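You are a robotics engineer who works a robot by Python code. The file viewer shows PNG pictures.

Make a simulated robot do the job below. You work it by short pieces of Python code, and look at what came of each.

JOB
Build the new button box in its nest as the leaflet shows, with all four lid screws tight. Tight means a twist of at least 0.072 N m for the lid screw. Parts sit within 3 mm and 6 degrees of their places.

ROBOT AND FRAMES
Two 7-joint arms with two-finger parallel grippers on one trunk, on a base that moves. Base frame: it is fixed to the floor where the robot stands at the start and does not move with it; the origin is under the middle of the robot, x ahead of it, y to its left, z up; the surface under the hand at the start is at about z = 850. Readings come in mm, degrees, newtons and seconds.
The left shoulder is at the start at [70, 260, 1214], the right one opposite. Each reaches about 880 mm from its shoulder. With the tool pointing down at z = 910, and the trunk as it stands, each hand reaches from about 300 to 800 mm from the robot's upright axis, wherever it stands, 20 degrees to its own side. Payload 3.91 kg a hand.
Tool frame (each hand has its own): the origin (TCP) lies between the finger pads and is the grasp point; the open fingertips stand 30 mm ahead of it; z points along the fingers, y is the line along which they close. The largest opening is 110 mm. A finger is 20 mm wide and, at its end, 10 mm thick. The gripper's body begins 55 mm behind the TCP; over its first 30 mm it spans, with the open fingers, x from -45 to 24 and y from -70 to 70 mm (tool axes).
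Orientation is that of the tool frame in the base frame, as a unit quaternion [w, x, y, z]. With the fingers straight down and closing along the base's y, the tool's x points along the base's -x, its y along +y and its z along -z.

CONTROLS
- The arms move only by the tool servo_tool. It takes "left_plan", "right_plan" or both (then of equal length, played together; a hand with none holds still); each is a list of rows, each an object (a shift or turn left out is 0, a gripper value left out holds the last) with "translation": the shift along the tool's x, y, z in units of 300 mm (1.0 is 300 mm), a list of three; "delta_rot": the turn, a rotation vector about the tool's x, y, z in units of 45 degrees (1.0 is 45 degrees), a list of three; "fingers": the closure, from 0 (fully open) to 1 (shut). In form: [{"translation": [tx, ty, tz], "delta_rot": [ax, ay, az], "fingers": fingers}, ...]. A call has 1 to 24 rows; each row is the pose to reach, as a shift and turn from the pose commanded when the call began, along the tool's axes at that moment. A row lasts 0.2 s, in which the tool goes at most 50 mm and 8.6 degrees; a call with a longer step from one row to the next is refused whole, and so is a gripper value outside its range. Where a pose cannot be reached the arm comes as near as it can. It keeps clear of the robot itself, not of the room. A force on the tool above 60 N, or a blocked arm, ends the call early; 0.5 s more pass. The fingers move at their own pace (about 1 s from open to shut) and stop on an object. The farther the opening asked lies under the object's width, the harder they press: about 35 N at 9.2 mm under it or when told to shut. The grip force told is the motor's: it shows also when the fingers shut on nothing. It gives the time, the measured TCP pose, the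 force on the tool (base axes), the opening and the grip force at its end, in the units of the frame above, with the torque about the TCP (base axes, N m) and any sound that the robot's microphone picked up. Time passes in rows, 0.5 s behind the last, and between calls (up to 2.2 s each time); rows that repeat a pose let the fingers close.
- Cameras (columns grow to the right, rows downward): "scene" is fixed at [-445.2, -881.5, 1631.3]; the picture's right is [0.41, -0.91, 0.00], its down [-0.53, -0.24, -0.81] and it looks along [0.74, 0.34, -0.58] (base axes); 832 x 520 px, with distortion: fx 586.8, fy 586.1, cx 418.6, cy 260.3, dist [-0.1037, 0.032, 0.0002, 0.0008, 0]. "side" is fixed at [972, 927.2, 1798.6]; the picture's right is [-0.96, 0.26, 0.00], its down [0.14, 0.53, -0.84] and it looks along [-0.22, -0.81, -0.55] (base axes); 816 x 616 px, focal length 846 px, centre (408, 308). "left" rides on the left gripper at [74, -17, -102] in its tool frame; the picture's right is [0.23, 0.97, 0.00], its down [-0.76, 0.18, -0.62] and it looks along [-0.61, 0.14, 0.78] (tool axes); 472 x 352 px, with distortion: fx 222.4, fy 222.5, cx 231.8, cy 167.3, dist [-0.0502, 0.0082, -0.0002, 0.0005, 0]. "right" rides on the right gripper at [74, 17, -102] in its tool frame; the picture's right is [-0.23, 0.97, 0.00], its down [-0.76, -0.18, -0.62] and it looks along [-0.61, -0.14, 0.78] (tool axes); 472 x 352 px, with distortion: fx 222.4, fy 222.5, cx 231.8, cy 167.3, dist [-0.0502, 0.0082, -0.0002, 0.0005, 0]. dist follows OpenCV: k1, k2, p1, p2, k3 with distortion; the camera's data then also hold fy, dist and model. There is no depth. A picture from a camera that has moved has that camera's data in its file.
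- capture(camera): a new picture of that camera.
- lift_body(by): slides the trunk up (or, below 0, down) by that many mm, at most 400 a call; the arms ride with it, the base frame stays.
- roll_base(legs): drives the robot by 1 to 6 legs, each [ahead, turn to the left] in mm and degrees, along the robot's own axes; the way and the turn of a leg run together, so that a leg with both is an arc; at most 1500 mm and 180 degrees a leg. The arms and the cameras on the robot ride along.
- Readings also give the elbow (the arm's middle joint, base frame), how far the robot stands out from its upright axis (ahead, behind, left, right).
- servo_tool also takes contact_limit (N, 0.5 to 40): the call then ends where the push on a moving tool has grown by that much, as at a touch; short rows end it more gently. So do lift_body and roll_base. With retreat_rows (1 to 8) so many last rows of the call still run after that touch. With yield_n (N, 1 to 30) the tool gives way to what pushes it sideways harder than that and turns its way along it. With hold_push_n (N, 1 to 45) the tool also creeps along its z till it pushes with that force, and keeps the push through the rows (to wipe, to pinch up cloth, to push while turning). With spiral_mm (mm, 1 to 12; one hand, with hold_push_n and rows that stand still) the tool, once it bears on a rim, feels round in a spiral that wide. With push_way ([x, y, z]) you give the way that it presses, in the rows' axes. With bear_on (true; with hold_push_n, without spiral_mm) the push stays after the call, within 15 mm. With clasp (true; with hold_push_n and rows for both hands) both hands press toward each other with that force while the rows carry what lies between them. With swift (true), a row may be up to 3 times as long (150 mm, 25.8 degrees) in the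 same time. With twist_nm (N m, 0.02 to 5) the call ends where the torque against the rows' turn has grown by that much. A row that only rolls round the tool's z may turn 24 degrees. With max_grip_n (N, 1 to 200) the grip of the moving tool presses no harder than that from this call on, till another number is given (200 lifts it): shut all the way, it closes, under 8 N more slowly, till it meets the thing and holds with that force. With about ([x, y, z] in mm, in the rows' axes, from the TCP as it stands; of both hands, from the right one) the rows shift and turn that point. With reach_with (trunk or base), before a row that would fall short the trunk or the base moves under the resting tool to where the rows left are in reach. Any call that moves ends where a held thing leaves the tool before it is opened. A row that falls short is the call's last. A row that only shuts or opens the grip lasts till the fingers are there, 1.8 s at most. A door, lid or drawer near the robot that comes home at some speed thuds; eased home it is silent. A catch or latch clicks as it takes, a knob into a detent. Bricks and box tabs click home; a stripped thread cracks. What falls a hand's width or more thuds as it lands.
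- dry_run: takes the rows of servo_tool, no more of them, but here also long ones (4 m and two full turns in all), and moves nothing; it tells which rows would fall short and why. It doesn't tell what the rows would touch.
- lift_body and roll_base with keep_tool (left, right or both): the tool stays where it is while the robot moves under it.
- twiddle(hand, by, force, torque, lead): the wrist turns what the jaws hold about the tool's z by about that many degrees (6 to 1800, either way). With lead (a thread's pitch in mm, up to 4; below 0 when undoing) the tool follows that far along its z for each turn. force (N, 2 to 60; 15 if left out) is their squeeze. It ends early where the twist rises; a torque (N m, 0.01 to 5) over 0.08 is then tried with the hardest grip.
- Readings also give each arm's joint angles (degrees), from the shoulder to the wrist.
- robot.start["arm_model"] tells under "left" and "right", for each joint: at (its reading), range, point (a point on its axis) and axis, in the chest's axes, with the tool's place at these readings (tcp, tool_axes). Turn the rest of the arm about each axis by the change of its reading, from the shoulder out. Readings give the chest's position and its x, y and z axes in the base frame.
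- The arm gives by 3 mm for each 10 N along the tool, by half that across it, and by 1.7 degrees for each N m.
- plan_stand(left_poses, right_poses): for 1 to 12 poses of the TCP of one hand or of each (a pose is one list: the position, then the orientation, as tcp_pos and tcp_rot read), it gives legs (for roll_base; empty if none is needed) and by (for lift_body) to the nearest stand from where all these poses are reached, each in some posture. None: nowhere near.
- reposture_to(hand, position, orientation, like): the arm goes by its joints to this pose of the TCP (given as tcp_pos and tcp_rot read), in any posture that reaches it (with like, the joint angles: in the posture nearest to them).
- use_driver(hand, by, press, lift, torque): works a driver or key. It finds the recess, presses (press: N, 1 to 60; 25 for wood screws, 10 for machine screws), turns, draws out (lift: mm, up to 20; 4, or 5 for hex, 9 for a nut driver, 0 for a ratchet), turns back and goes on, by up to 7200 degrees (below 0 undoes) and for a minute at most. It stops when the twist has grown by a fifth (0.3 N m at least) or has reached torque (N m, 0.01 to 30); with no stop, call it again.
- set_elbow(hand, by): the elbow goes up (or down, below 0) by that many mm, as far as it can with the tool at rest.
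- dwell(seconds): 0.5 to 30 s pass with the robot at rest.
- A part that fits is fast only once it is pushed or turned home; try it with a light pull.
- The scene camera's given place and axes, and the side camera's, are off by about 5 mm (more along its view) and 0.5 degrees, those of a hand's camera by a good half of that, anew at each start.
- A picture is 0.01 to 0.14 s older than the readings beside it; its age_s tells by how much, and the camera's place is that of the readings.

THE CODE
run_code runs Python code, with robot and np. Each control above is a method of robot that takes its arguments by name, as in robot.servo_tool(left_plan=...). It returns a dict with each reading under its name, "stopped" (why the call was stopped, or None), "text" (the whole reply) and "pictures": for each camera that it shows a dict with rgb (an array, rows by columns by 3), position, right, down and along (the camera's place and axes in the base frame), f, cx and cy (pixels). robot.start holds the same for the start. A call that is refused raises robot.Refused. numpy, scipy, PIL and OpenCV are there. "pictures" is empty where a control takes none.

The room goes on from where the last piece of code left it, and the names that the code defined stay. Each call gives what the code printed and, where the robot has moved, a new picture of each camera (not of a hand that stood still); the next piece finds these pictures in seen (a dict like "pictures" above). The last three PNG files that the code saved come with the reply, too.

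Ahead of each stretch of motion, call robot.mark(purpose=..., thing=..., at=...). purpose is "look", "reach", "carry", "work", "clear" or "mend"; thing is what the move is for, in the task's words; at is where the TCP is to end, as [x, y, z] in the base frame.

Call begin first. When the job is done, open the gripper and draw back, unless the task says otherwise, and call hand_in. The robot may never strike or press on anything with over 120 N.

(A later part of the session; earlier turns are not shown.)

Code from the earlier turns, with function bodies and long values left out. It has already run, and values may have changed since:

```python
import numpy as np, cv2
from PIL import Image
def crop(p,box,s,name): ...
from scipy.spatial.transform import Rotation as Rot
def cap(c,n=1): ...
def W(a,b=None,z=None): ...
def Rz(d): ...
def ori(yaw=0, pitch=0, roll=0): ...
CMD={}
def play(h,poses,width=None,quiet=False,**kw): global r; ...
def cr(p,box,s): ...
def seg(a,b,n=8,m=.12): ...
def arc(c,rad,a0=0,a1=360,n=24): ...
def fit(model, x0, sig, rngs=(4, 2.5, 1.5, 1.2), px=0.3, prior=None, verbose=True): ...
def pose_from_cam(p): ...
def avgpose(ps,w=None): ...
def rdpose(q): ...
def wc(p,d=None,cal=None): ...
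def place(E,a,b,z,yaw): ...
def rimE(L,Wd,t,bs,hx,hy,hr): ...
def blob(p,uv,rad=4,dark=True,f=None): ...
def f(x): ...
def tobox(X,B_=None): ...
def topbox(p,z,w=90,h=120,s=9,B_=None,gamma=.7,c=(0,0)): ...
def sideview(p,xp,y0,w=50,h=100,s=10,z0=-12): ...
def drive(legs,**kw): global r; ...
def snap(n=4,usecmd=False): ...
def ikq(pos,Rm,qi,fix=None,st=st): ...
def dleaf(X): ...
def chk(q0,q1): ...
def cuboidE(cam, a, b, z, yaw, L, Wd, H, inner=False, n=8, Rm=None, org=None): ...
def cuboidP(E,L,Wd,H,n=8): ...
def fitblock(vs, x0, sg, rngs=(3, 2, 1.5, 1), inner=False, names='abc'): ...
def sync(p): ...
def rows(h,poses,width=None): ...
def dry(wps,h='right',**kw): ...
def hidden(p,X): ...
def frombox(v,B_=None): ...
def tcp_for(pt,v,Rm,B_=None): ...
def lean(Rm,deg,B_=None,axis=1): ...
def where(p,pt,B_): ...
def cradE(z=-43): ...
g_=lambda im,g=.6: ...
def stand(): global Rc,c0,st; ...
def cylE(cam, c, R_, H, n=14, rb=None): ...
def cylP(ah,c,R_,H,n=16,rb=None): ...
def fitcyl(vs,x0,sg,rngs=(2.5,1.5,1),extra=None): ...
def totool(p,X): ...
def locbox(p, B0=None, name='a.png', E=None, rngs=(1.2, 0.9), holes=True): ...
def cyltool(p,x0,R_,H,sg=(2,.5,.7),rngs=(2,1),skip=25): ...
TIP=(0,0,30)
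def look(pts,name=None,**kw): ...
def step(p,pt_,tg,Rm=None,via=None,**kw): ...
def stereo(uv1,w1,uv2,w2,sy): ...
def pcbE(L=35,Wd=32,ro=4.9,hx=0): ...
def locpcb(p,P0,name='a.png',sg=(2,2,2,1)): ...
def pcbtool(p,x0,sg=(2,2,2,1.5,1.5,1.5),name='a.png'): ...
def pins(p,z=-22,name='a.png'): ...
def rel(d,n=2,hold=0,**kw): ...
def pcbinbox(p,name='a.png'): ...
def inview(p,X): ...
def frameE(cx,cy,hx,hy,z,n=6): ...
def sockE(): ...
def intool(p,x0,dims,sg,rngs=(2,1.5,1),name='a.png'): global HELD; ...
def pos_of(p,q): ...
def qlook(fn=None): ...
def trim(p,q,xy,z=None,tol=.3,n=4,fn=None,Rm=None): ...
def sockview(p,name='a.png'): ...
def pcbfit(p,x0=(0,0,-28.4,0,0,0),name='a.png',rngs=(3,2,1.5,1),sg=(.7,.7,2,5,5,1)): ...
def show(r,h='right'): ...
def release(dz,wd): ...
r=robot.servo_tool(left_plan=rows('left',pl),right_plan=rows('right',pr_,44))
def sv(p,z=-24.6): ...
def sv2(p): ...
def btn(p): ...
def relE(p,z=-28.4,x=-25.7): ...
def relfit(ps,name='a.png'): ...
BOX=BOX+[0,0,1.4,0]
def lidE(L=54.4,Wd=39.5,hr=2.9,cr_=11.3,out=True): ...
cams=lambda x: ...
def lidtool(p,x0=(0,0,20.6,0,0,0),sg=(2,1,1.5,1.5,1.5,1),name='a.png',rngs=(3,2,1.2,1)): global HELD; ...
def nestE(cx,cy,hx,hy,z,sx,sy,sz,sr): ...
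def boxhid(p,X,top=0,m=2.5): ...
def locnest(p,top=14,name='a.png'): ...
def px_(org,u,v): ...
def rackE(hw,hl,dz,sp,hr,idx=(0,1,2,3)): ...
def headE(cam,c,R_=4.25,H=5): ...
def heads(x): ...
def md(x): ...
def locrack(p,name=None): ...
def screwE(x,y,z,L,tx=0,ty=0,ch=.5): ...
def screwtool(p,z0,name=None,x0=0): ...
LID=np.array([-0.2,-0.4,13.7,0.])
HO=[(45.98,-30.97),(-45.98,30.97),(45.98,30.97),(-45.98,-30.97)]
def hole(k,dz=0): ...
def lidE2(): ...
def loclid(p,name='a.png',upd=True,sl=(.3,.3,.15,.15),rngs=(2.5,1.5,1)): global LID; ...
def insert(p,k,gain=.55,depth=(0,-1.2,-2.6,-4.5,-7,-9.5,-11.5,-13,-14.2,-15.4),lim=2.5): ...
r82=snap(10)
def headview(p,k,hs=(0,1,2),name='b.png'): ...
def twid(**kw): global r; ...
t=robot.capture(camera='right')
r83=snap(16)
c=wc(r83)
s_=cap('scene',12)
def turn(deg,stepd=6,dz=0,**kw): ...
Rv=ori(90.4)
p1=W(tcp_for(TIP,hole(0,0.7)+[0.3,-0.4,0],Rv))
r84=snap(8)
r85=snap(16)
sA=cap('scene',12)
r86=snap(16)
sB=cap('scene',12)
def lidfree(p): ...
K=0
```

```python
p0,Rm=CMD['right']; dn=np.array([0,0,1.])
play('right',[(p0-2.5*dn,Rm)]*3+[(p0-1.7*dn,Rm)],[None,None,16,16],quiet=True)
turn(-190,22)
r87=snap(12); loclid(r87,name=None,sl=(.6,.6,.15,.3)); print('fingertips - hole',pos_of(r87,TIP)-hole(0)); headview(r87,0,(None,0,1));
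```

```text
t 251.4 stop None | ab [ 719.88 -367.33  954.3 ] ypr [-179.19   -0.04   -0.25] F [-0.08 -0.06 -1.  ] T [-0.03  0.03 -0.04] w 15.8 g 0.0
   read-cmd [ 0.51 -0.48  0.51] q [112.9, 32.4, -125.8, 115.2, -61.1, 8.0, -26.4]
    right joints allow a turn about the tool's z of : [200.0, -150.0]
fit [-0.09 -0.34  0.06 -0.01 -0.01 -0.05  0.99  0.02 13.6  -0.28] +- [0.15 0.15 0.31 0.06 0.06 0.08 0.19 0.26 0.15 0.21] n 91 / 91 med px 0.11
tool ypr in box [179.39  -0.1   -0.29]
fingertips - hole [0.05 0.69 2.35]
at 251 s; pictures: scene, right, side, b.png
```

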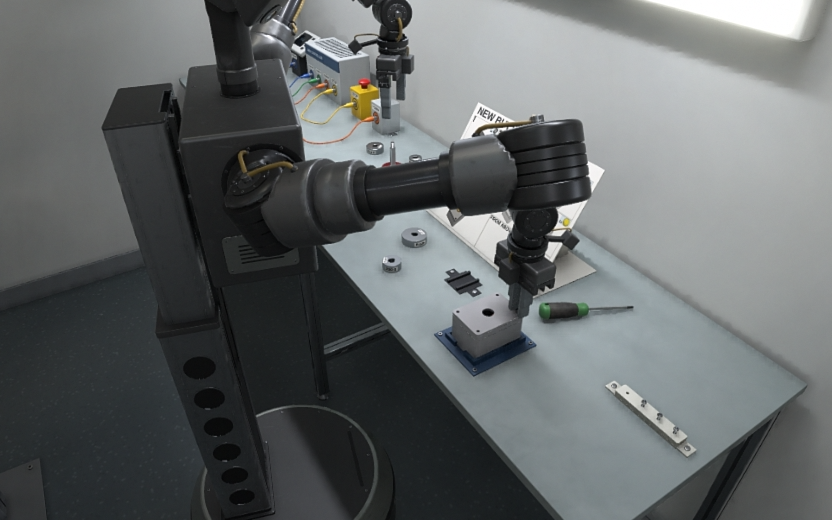

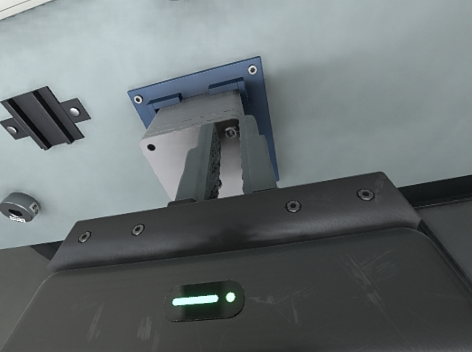

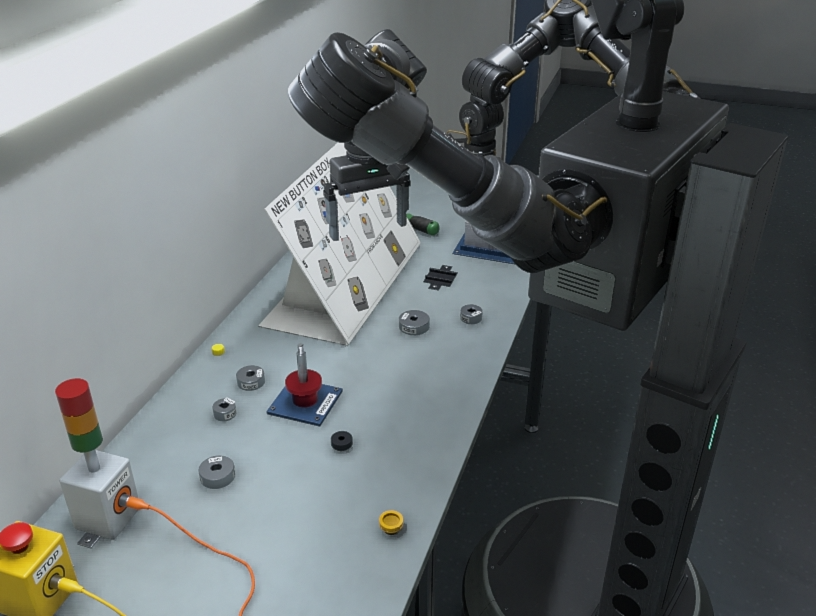

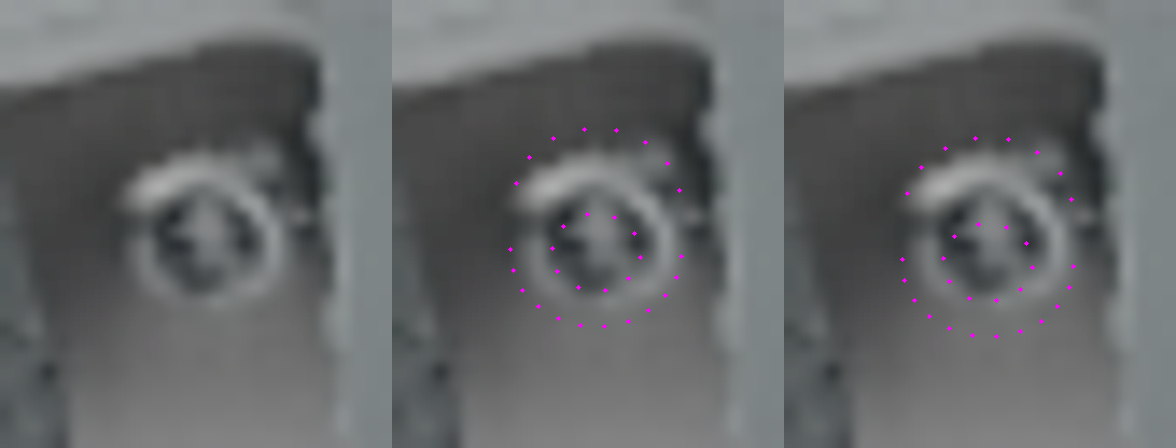

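```python
sync(r87); Rv=ori(180.8); p1=W(tcp_for(TIP,hole(0,1.0)+[0.3,0.35,0],Rv))
play('right',[(p1,Rv)]*3,[None,0,0],max_grip_n=32)
r88=snap(8); loclid(r88,name=None); print('fingertips - hole',pos_of(r88,TIP)-hole(0))
turn(184,8,dz=.3,twist_nm=0.1)
r89=snap(8); loclid(r89,name=None); print('fingertips - hole',pos_of(r89,TIP)-hole(0))
Image.fromarray(np.hstack([g_(cr(p,(212,112,248,150),16),.5) for p in (r88,r89)])).save('c.png')
```

```text
t 252.4 stop None | ab [ 719.5  -367.83  952.7 ] ypr [-179.44   -0.      0.  ] F [-0.43  0.79 -0.3 ] T [0.02 0.01 0.01] w 7.6 g 34.9
   read-cmd [-0.08 -0.49 -0.52] q [112.7, 32.1, -125.8, 115.1, -61.2, 7.9, -26.2]
    left_mean force : [0.51, -0.01, -0.31]
    right_mean force : [0.26, 0.46, -0.37]
    right joints allow a turn about the tool's z of : [200.0, -150.0]
fit [ 0.44  0.27 -0.59  0.    0.01  0.05  0.9   0.23 13.64 -0.29] +- [0.14 0.14 0.27 0.06 0.06 0.07 0.15 0.19 0.14 0.13] n 95 / 95 med px 0.10
tool ypr in box [179.24  -0.01  -0.03]
fingertips - hole [0.06 0.28 0.93]
t 257.4 stop None | ab [ 718.12 -368.31  952.4 ] ypr [-3.64 -0.15  0.07] F [-0.78  1.29  0.  ] T [0. 0. 0.] w 7.6 g 35.2
   read-cmd [-1.46 -0.96 -0.52] q [105.5, 35.5, -113.7, 114.2, -71.6, 5.8, 156.1]
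    right joints allow a turn about the tool's z of : [10.0, -330.0]
fit [ 1.43 -0.04 -0.31 -0.01 -0.    0.01  0.84 -0.13 13.68 -0.32] +- [0.31 0.18 0.24 0.06 0.06 0.11 0.29 0.15 0.15 0.11] n 78 / 143 med px 0.12
tool ypr in box [-4.96 -0.18  0.03]
fingertips - hole [ 0.69 -0.26 -0.11]
at 257 s; pictures: scene, right, side, c.png
```

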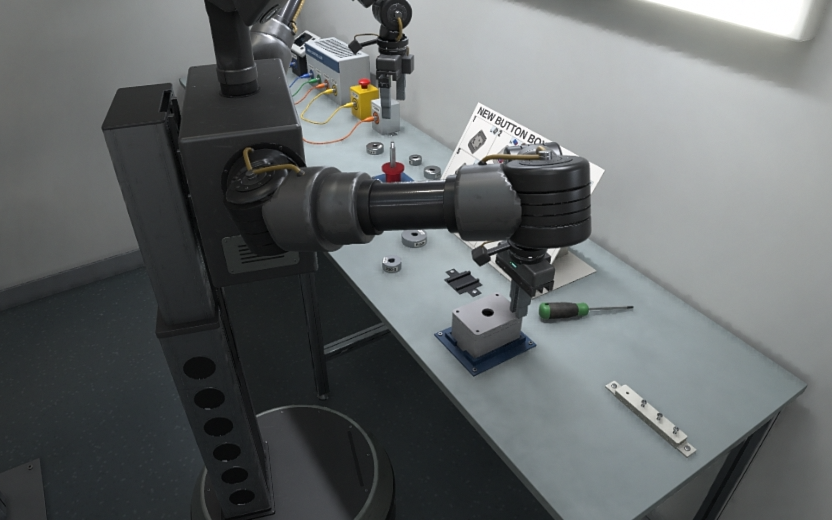

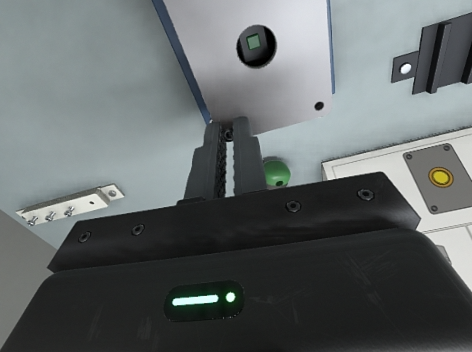

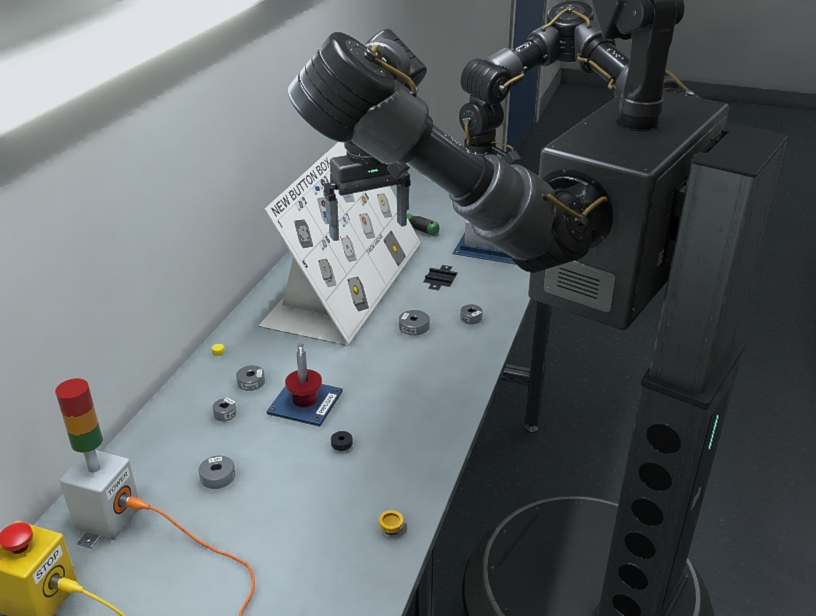

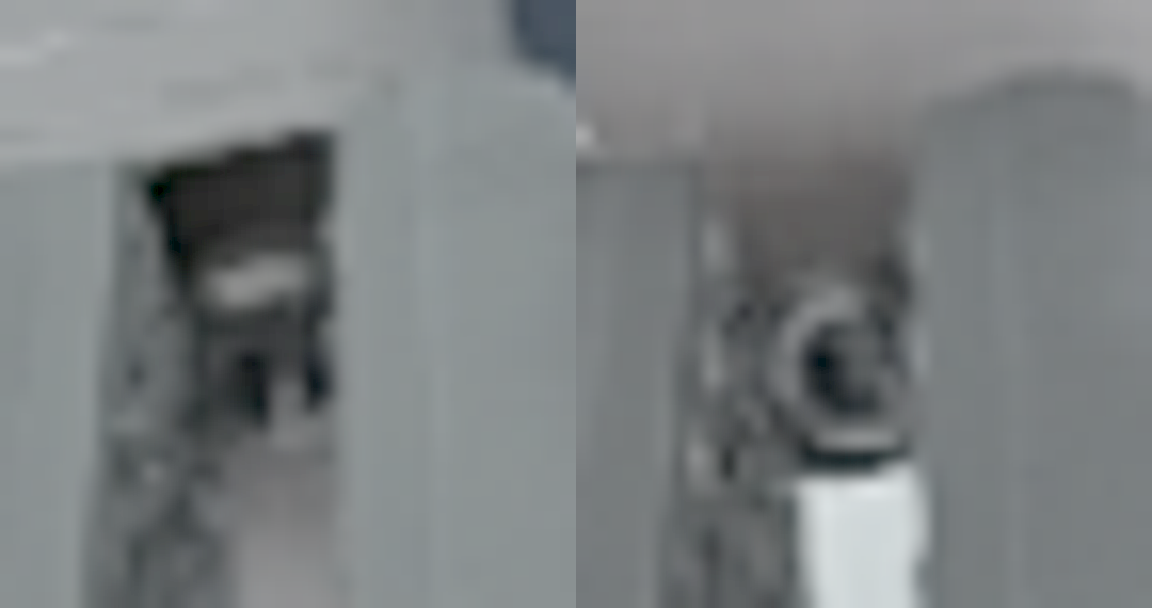

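```python
p0,Rm=CMD['right']
play('right',[(p0,Rm)]*2,16,quiet=True)
r90=snap(14); loclid(r90,name=None,sl=(.6,.6,.15,.3)); print('fingertips - hole',pos_of(r90,TIP)-hole(0)); A=headview(r90,0,(None,-1,0),None); L90=LID.copy()
turn(-184,23,dz=-.3)
r91=snap(14); loclid(r91,name=None,sl=(.6,.6,.15,.3)); print('fingertips - hole',pos_of(r91,TIP)-hole(0)); B=headview(r91,0,(None,-1,0),None)
Image.fromarray(np.vstack([A,B])).save('b.png')
```

```text
fit [ 1.27 -0.18 -0.43  0.   -0.01 -0.02  0.64 -0.24 13.7  -0.36] +- [0.57 0.2  0.24 0.06 0.06 0.12 0.56 0.17 0.15 0.15] n 78 / 143 med px 0.11
tool ypr in box [-4.91 -0.19  0.05]
fingertips - hole [ 0.92 -0.21 -0.41]
t 260.6 stop None | ab [ 718.72 -366.55  954.5 ] ypr [-179.55    0.01    0.36] F [0.21 0.39 0.3 ] T [ 0.01  0.01 -0.02] w 15.9 g 0.1
   read-cmd [-0.86  0.8   1.28] q [113.5, 31.9, -126.5, 115.5, -60.9, 8.1, -25.7]
    right joints allow a turn about the tool's z of : [200.0, -150.0]
fit [ 0.08  0.17 -0.18  0.   -0.    0.08  0.53 -0.06 13.71 -0.5 ] +- [0.15 0.14 0.31 0.06 0.06 0.07 0.19 0.25 0.15 0.21] n 92 / 92 med px 0.10
tool ypr in box [179.2   -0.03   0.33]
fingertips - hole [-0.62  0.32  2.05]
at 261 s; pictures: scene, right, side, b.png
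```

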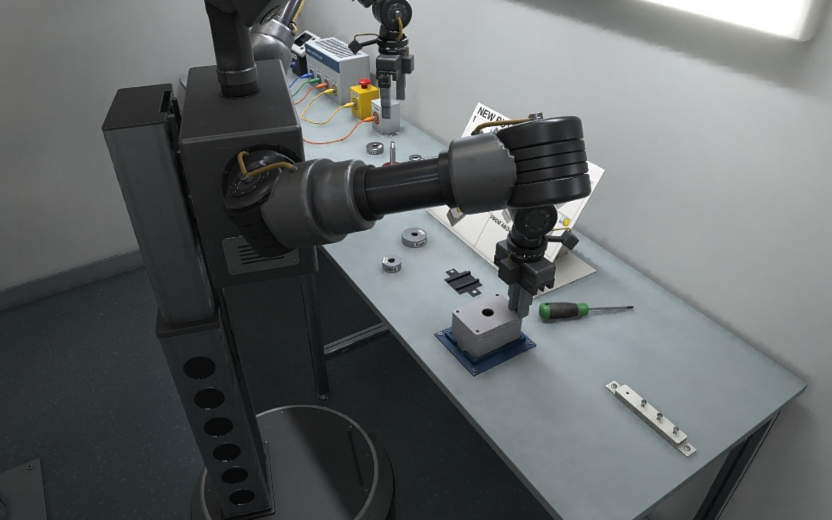

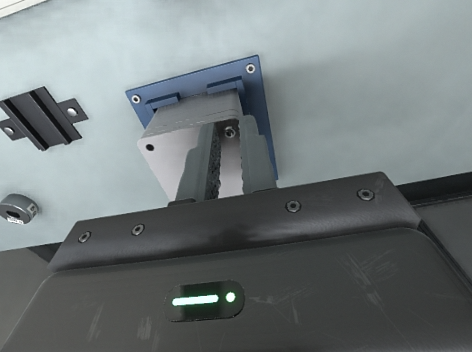

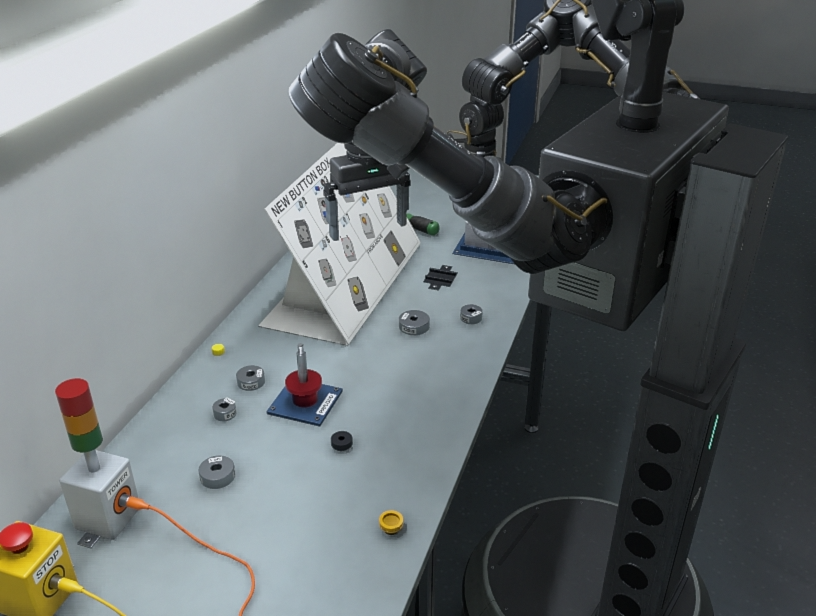

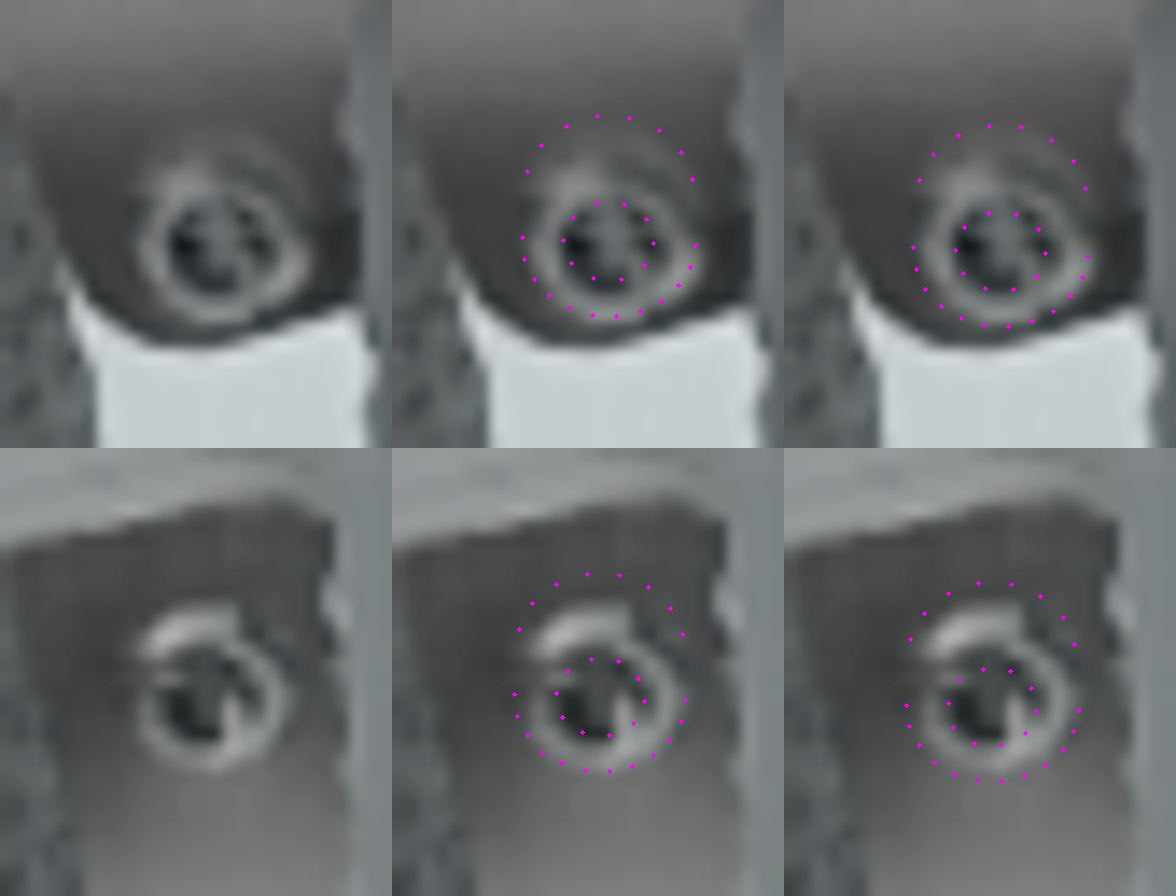

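```python
sync(r91); Rv=ori(180.6); p1=W(tcp_for(TIP,hole(0,1.5)+[-0.2,0.1,0],Rv))
play('right',[(p1,Rv)]*3,[None,0,0],max_grip_n=32)
r92=snap(8); loclid(r92,name=None); print('fingertips - hole',pos_of(r92,TIP)-hole(0))
turn(184,8,dz=.1,twist_nm=0.1)
r93=snap(8); loclid(r93,name=None); print('fingertips - hole',pos_of(r93,TIP)-hole(0))
Image.fromarray(np.hstack([g_(cr(p,(212,112,248,150),16),.5) for p in (r92,r93)])).save('c.png')
```

```text
t 261.5 stop None | ab [ 718.96 -368.46  953.  ] ypr [-179.66    0.21   -0.29] F [-2.07  0.87  1.8 ] T [0.04 0.01 0.04] w 7.6 g 35.3
   read-cmd [ 0.45 -0.58 -0.83] q [113.1, 32.3, -126.4, 114.9, -60.6, 8.6, -26.4]
    left_mean force : [-0.27, 0.12, 0.09]
    right_mean force : [-0.61, 1.52, 0.78]
    right joints allow a turn about the tool's z of : [200.0, -150.0]
fit [ 0.61  0.33  0.35  0.01 -0.    0.02  0.75  0.14 13.71 -0.58] +- [0.14 0.14 0.26 0.06 0.06 0.07 0.15 0.19 0.14 0.13] n 97 / 97 med px 0.12
tool ypr in box [179.06   0.19  -0.37]
fingertips - hole [-0.35 -0.07  0.9 ]
t 266.5 stop None | ab [ 719.5  -367.83  952.  ] ypr [-3.43 -0.04  0.11] F [-0.45  1.52  1.  ] T [-0.04  0.02  0.02] w 7.6 g 35.1
   read-cmd [ 0.99  0.04 -1.73] q [105.3, 35.6, -113.4, 114.0, -71.9, 5.8, 155.7]
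    right joints allow a turn about the tool's z of : [10.0, -330.0]
fit [ 0.27  0.24  0.12 -0.02  0.   -0.15  0.74 -0.38 13.74 -0.37] +- [0.31 0.18 0.24 0.06 0.06 0.11 0.29 0.15 0.15 0.11] n 78 / 144 med px 0.19
tool ypr in box [-4.89 -0.06  0.07]
fingertips - hole [ 1.13 -0.15 -0.31]
at 267 s; pictures: scene, right, side, c.png
```

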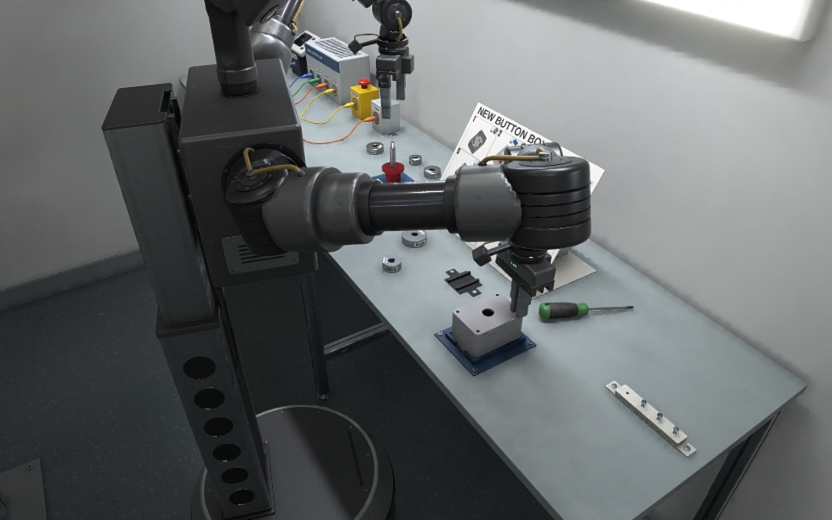

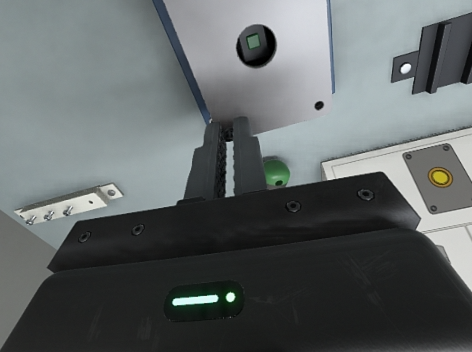

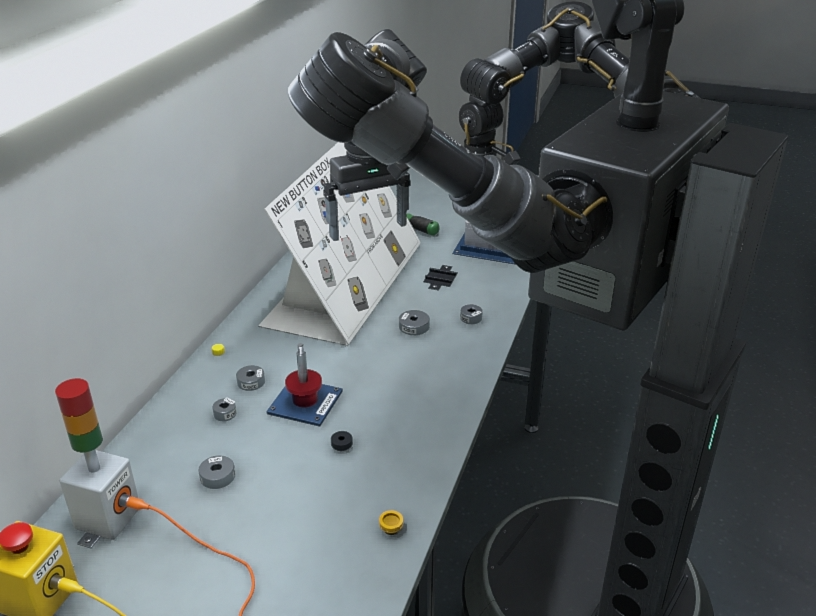

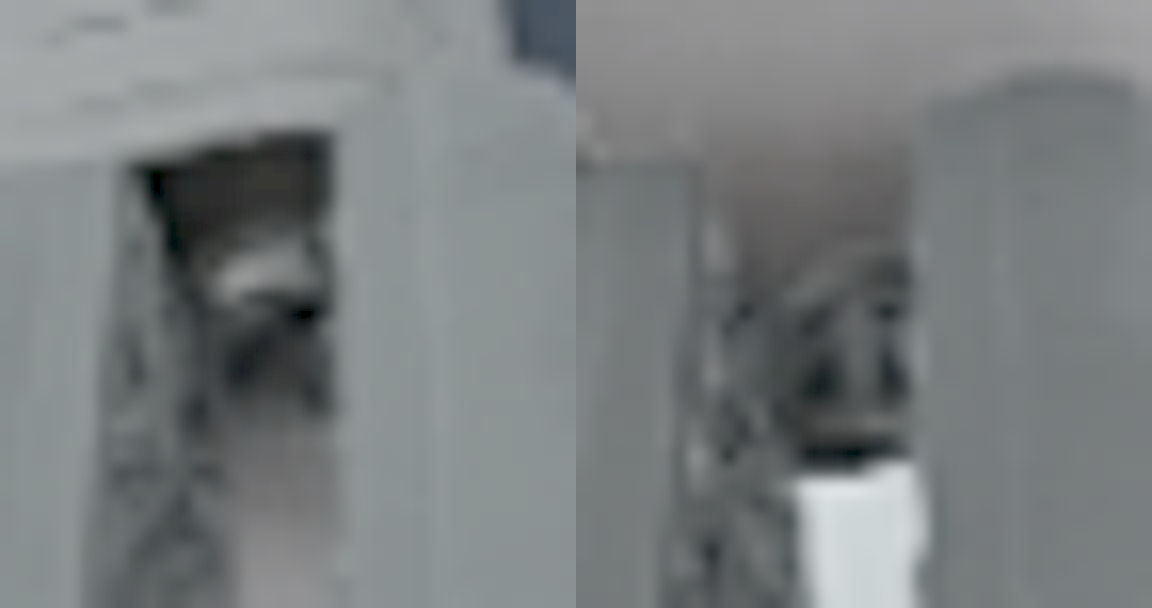

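```python
r93=snap(16); sA=cap('scene',12)
p0,Rm=CMD['right']
ps=[(p0+dn*z,Rm@Rz(a)) for z,a in [(1.2,-6),(2.4,-12),(3.4,-18),(3.4,-24),(3.4,-24),(3.4,-24),(3.4,-24)]]
play('right',ps,contact_limit=7)
r94=snap(16); sB=cap('scene',12)
lidfree(r93); lidfree(r94)
Image.fromarray(np.hstack([g_(cr(p,(190,10,340,160),4),.7) for p in (r93,r94)])).save('a.png')
Image.fromarray(np.hstack([g_(cr(p,(445,285,535,365),7),.7) for p in (sA,sB)])).save('b.png')
Image.fromarray(np.hstack([g_(cr(p,(212,112,248,150),16),.5) for p in (r93,r94)])).save('c.png')
```

```text
t 268.1 stop None | ab [ 718.72 -366.55  953.2 ] ypr [20.52 -0.01  0.11] F [-0.54  0.6  -2.6 ] T [-0.04  0.04  0.  ] w 7.6 g 35.2
   read-cmd [ 0.21  1.33 -3.93] q [106.8, 35.3, -115.2, 114.5, -70.5, 6.3, 132.2]
    left_mean force : [-0.28, 0.15, -0.08]
    right_mean force : [-0.2, 1.09, -2.25]
    right joints allow a turn about the tool's z of : [40.0, -310.0]
fit [ 46.31 -31.79  13.97  -0.1   -0.06  -0.4 ] +- [0.1  0.08 0.34 0.1  0.29 0.35] n 64 / 112 med px 0.11
  fingertips - hole [ 1.07 -0.23 -0.66]
fit [ 45.14 -30.94  15.75  -0.16  -1.07   0.11] +- [0.12 0.1  0.48 0.11 0.24 0.38] n 64 / 111 med px 0.11
  fingertips - hole [ 1.03  0.28 -0.13]
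at 268 s; pictures: scene, right, side, a.png, b.png, c.png
```

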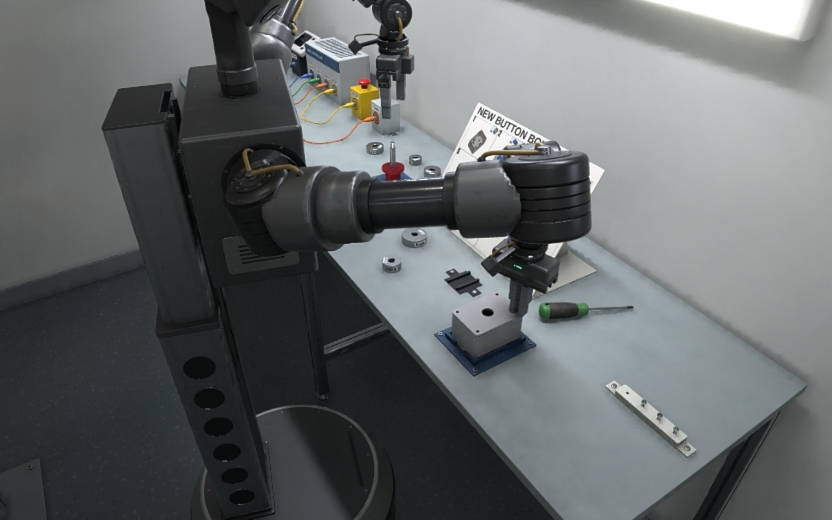

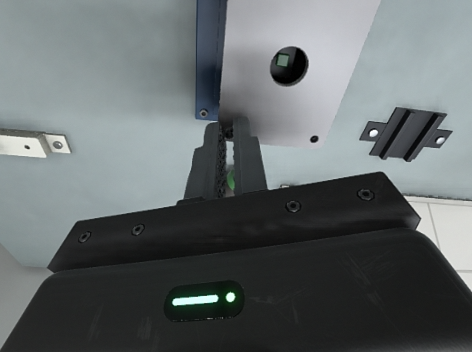

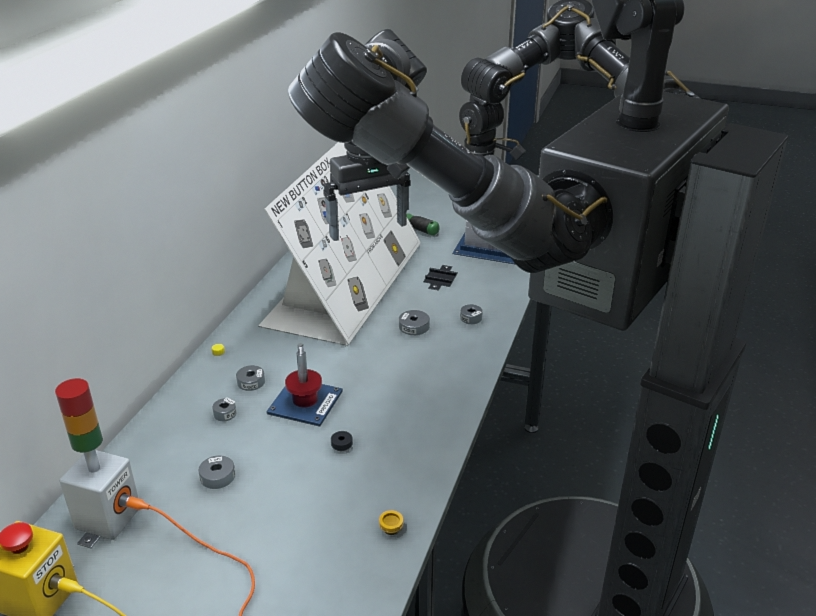

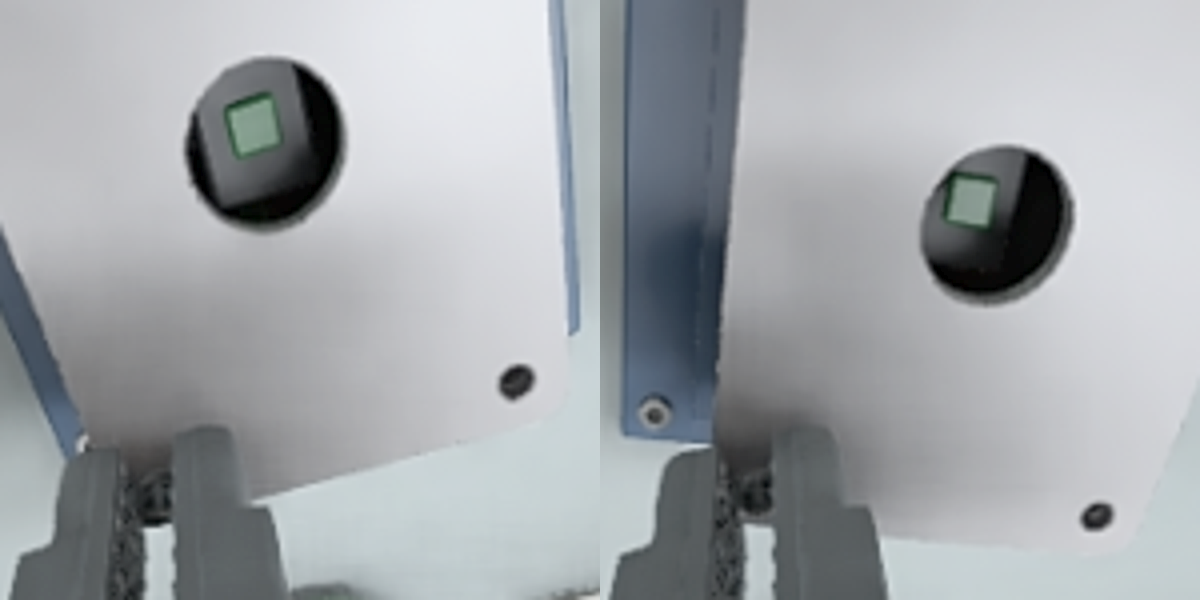

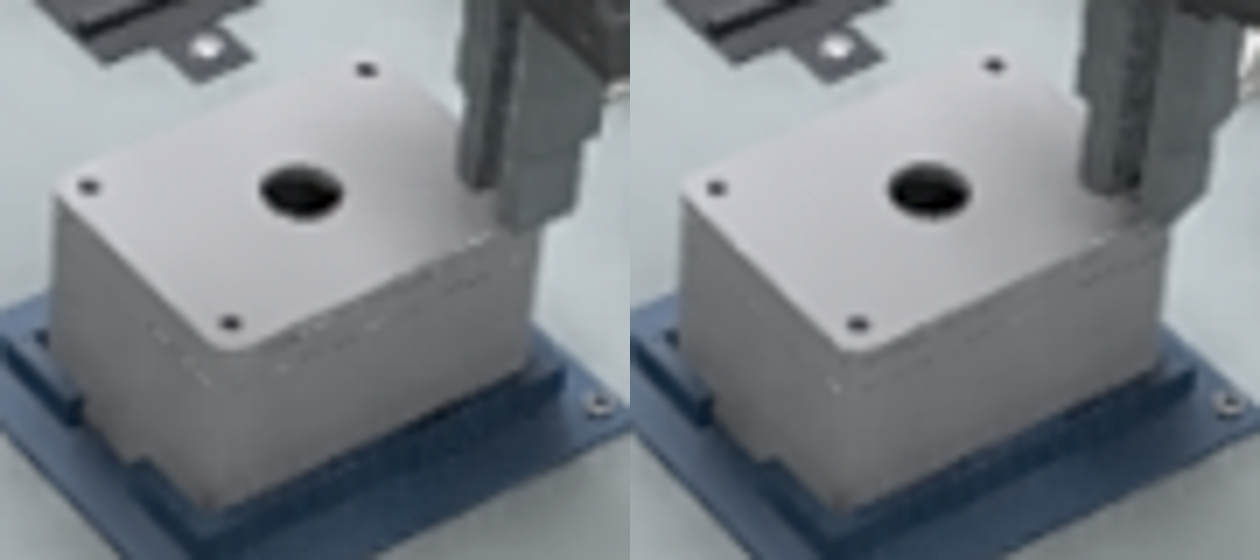

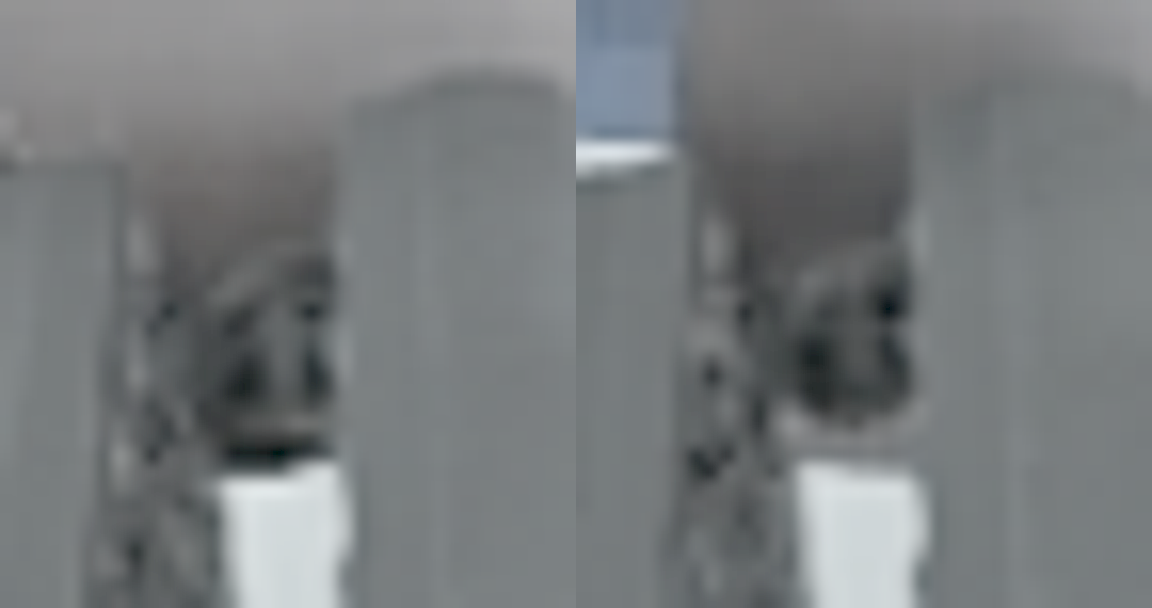

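```python
p0,Rm=CMD['right']
ps=[(p0-dn*z,Rm@Rz(a)) for z,a in [(1.2,8),(2.4,16),(3.4,24),(3.4,24),(3.4,24)]]
play('right',ps,[None,None,None,16,16],quiet=True)
turn(-184,23,dz=.3)
r95=snap(14); loclid(r95,name=None,sl=(.6,.6,.15,.3)); print('fingertips - hole',pos_of(r95,TIP)-hole(0)); B=headview(r95,0,(None,-1,0))
```

```text
t 271.6 stop None | ab [ 719.49 -368.69  952.8 ] ypr [-179.33    0.03   -0.11] F [ 1.7  -1.38  5.  ] T [ 0.   -0.06 -0.03] w 15.8 g 0.1
   read-cmd [ 0.98 -0.82 -0.63] q [113.1, 32.1, -126.6, 115.0, -60.6, 8.1, -26.5]
    right joints allow a turn about the tool's z of : [200.0, -150.0]
fit [-0.01 -0.2  -0.88 -0.01  0.01 -0.08 -0.44 -0.1  13.79 -0.02] +- [0.15 0.14 0.31 0.06 0.06 0.08 0.19 0.26 0.15 0.21] n 91 / 91 med px 0.11
tool ypr in box [179.32   0.04  -0.07]
fingertips - hole [ 1.43 -1.03 -0.32]
at 272 s; pictures: scene, right, side, b.png
```

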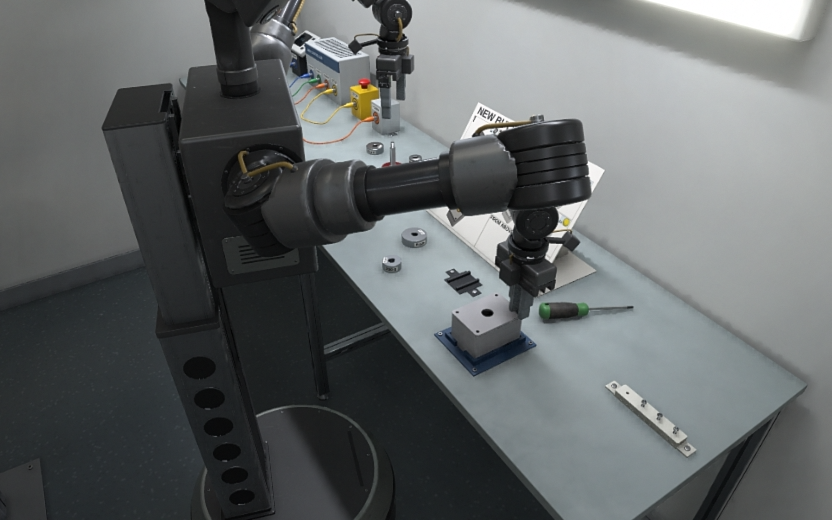

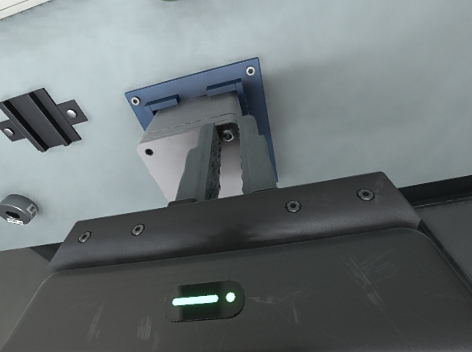

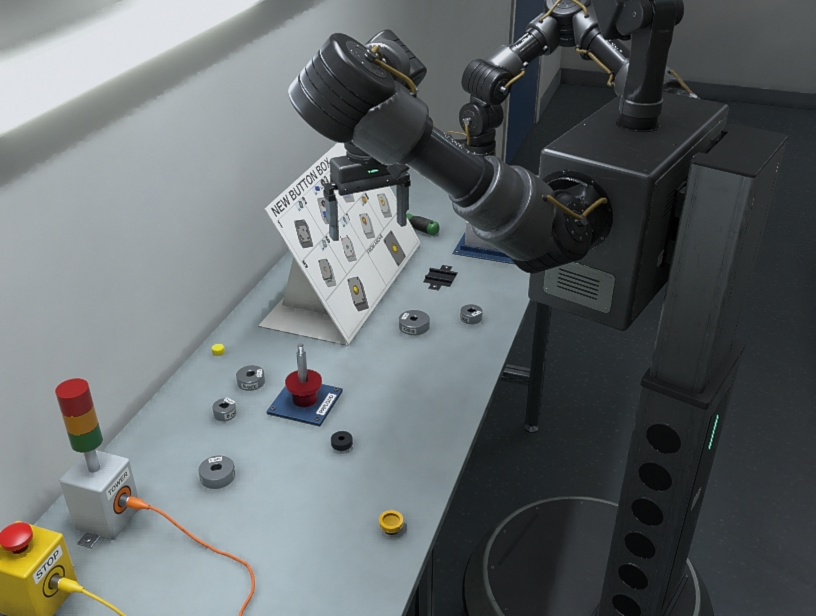

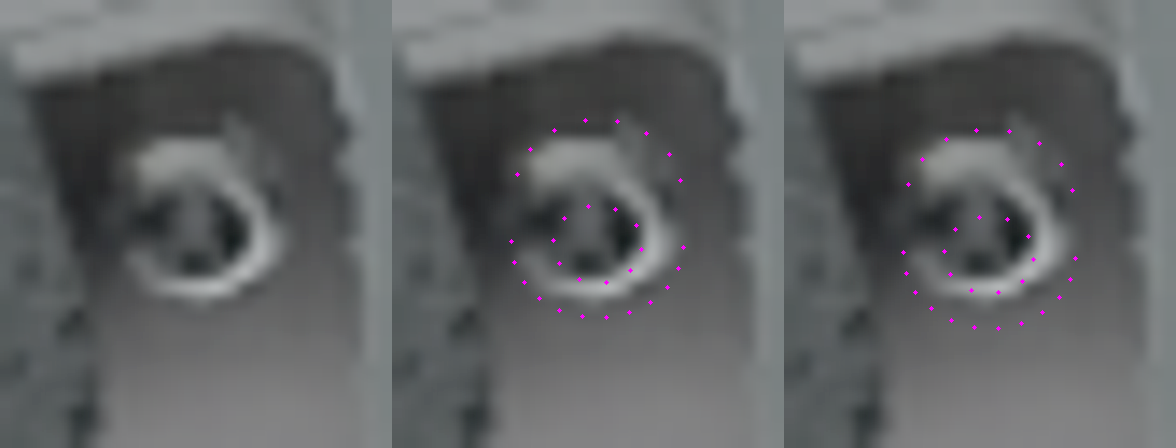

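```python
p0,Rm=CMD['right']; p1=p0+W(-0.3,0.5,1.9)
play('right',[(p1,Rm)]*3,[None,0,0],max_grip_n=32)
r96=snap(8); loclid(r96,name=None); e=pos_of(r96,TIP)-hole(0); print('fingertips - hole',e)
if 0<e[2]<1.6:
    twid(by=900,force=30,torque=0.1,lead=0.25)
    r97=snap(14); loclid(r97,name=None,sl=(.6,.6,.15,.3)); print('fingertips - hole',pos_of(r97,TIP)-hole(0)); B=headview(r97,0,(None,-2,-1))
```

```text
t 272.5 stop None | ab [ 718.12 -367.95  952.1 ] ypr [-179.19   -0.      0.  ] F [-0.1   0.66 -0.3 ] T [-0.04 -0.01  0.01] w 7.8 g 35.0
   read-cmd [-0.1  -0.58 -3.23] q [113.1, 32.0, -126.5, 115.1, -60.7, 8.1, -26.4]
    left_mean force : [-0.05, 0.03, -0.45]
    right_mean force : [0.61, 0.42, -0.17]
    right joints allow a turn about the tool's z of : [200.0, -150.0]
fit [ 0.97 -0.17  0.33 -0.02  0.01 -0.05 -0.48 -0.27 13.77 -0.1 ] +- [0.14 0.14 0.28 0.06 0.06 0.07 0.16 0.19 0.14 0.13] n 93 / 95 med px 0.11
tool ypr in box [179.45   0.02  -0.01]
fingertips - hole [ 1.06 -0.3   0.51]
t 288.8 stop the twist at the wrist rose to the torque asked for | ab [ 718.14 -367.81  951.7 ] ypr [165.97   0.56  -0.12] F [-0.05  0.94  1.  ] T [-0.02  0.01  0.  ] w 15.0 g 0.0
   q [102.4, 36.4, -108.4, 113.5, -76.0, 5.4, -14.5]
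    left_mean force : [0.22, 0.02, -0.05]
    right_mean force : [0.09, 0.23, 0.32]
    fingers rolled : 183.0
    strokes : 4
fit [ 0.59  0.21 -0.23 -0.01  0.01  0.03 -0.33 -0.11 13.77 -0.16] +- [0.14 0.14 0.28 0.06 0.06 0.07 0.18 0.25 0.15 0.2 ] n 105 / 108 med px 0.10
tool ypr in box [164.71   0.58  -0.06]
fingertips - hole [0.78 0.26 0.26]
at 289 s; pictures: scene, right, side, b.png
```

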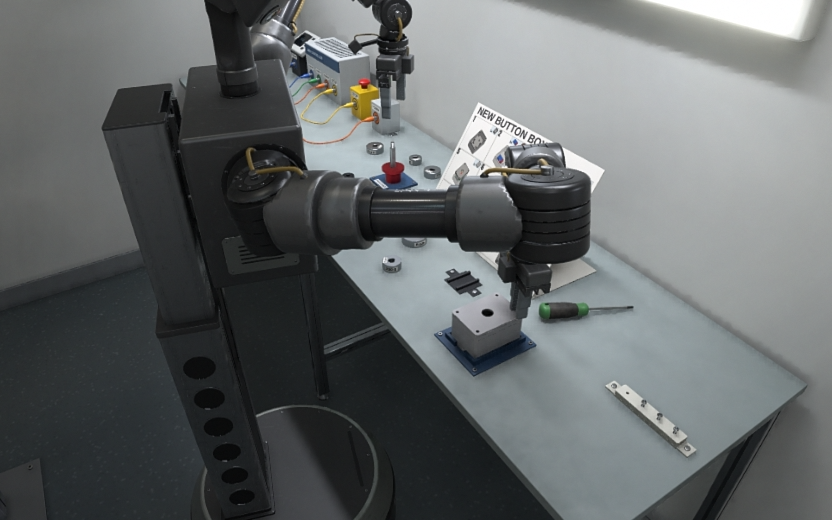

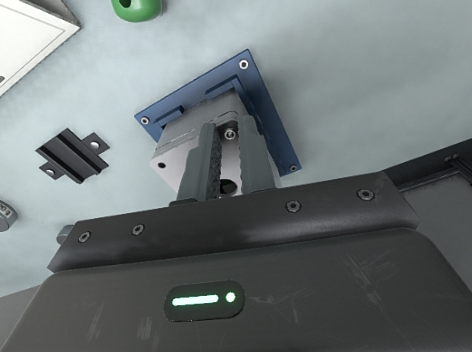

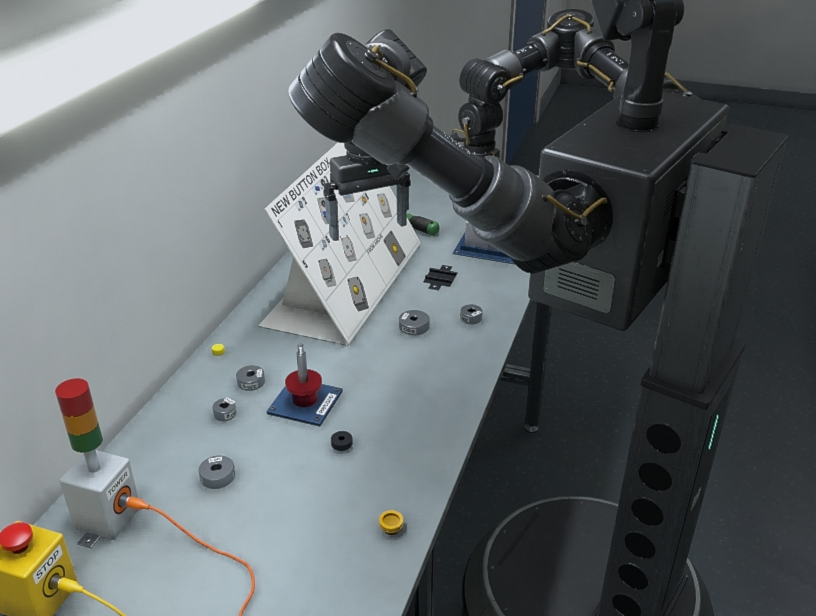

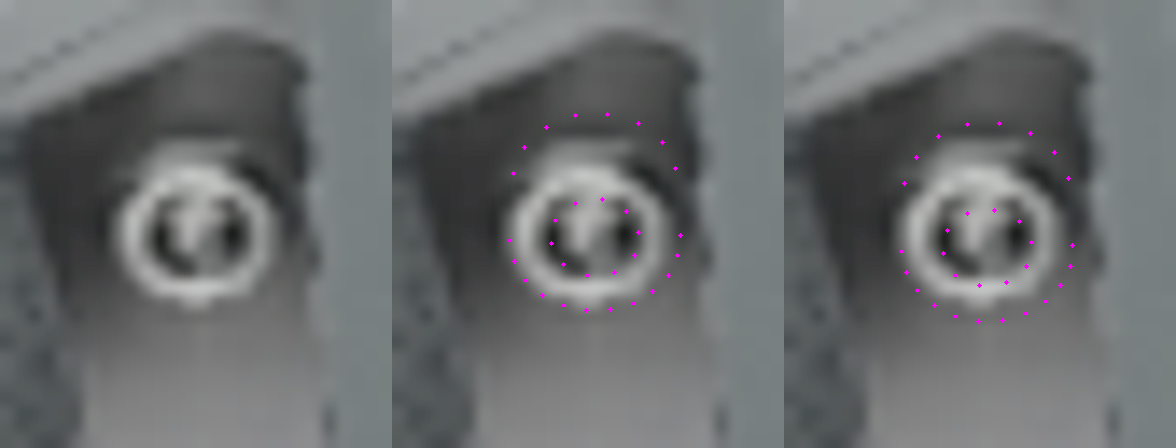

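```python
p0,Rm=CMD['right']
play('right',[(p0,Rm)]*2+[(p0,Rm@Rz(a)) for a in (1.5,3,4.5,6,6,6)],0,max_grip_n=200,twist_nm=0.15)
print(r['right_torque'])
r98=snap(8); loclid(r98,name=None); print('fingertips - hole',pos_of(r98,TIP)-hole(0))
```

```text
t 291.6 stop None | ab [ 717.84 -367.9   951.7 ] ypr [159.82   0.46  -0.15] F [ 0.49 -0.88  1.4 ] T [-0.05 -0.03  0.03] w 7.3 g 34.6
   read-cmd [-0.3  -0.09  0.  ] q [106.6, 35.0, -115.7, 114.1, -70.0, 6.5, -7.4]
    left_mean force : [0.11, 0.18, 0.24]
    right_mean force : [-0.9, -0.44, 1.69]
    right joints allow a turn about the tool's z of : [180.0, -170.0]
[-0.06, 0.0, 0.03]
fit [ 0.71  0.19  0.2   0.02 -0.02  0.05  0.12  0.17 13.72 -0.28] +- [0.14 0.14 0.27 0.06 0.06 0.07 0.16 0.2  0.14 0.14] n 97 / 106 med px 0.10
tool ypr in box [158.52   0.44  -0.16]
fingertips - hole [ 0.1  -0.15  0.11]
at 292 s; pictures: scene, right, side
```

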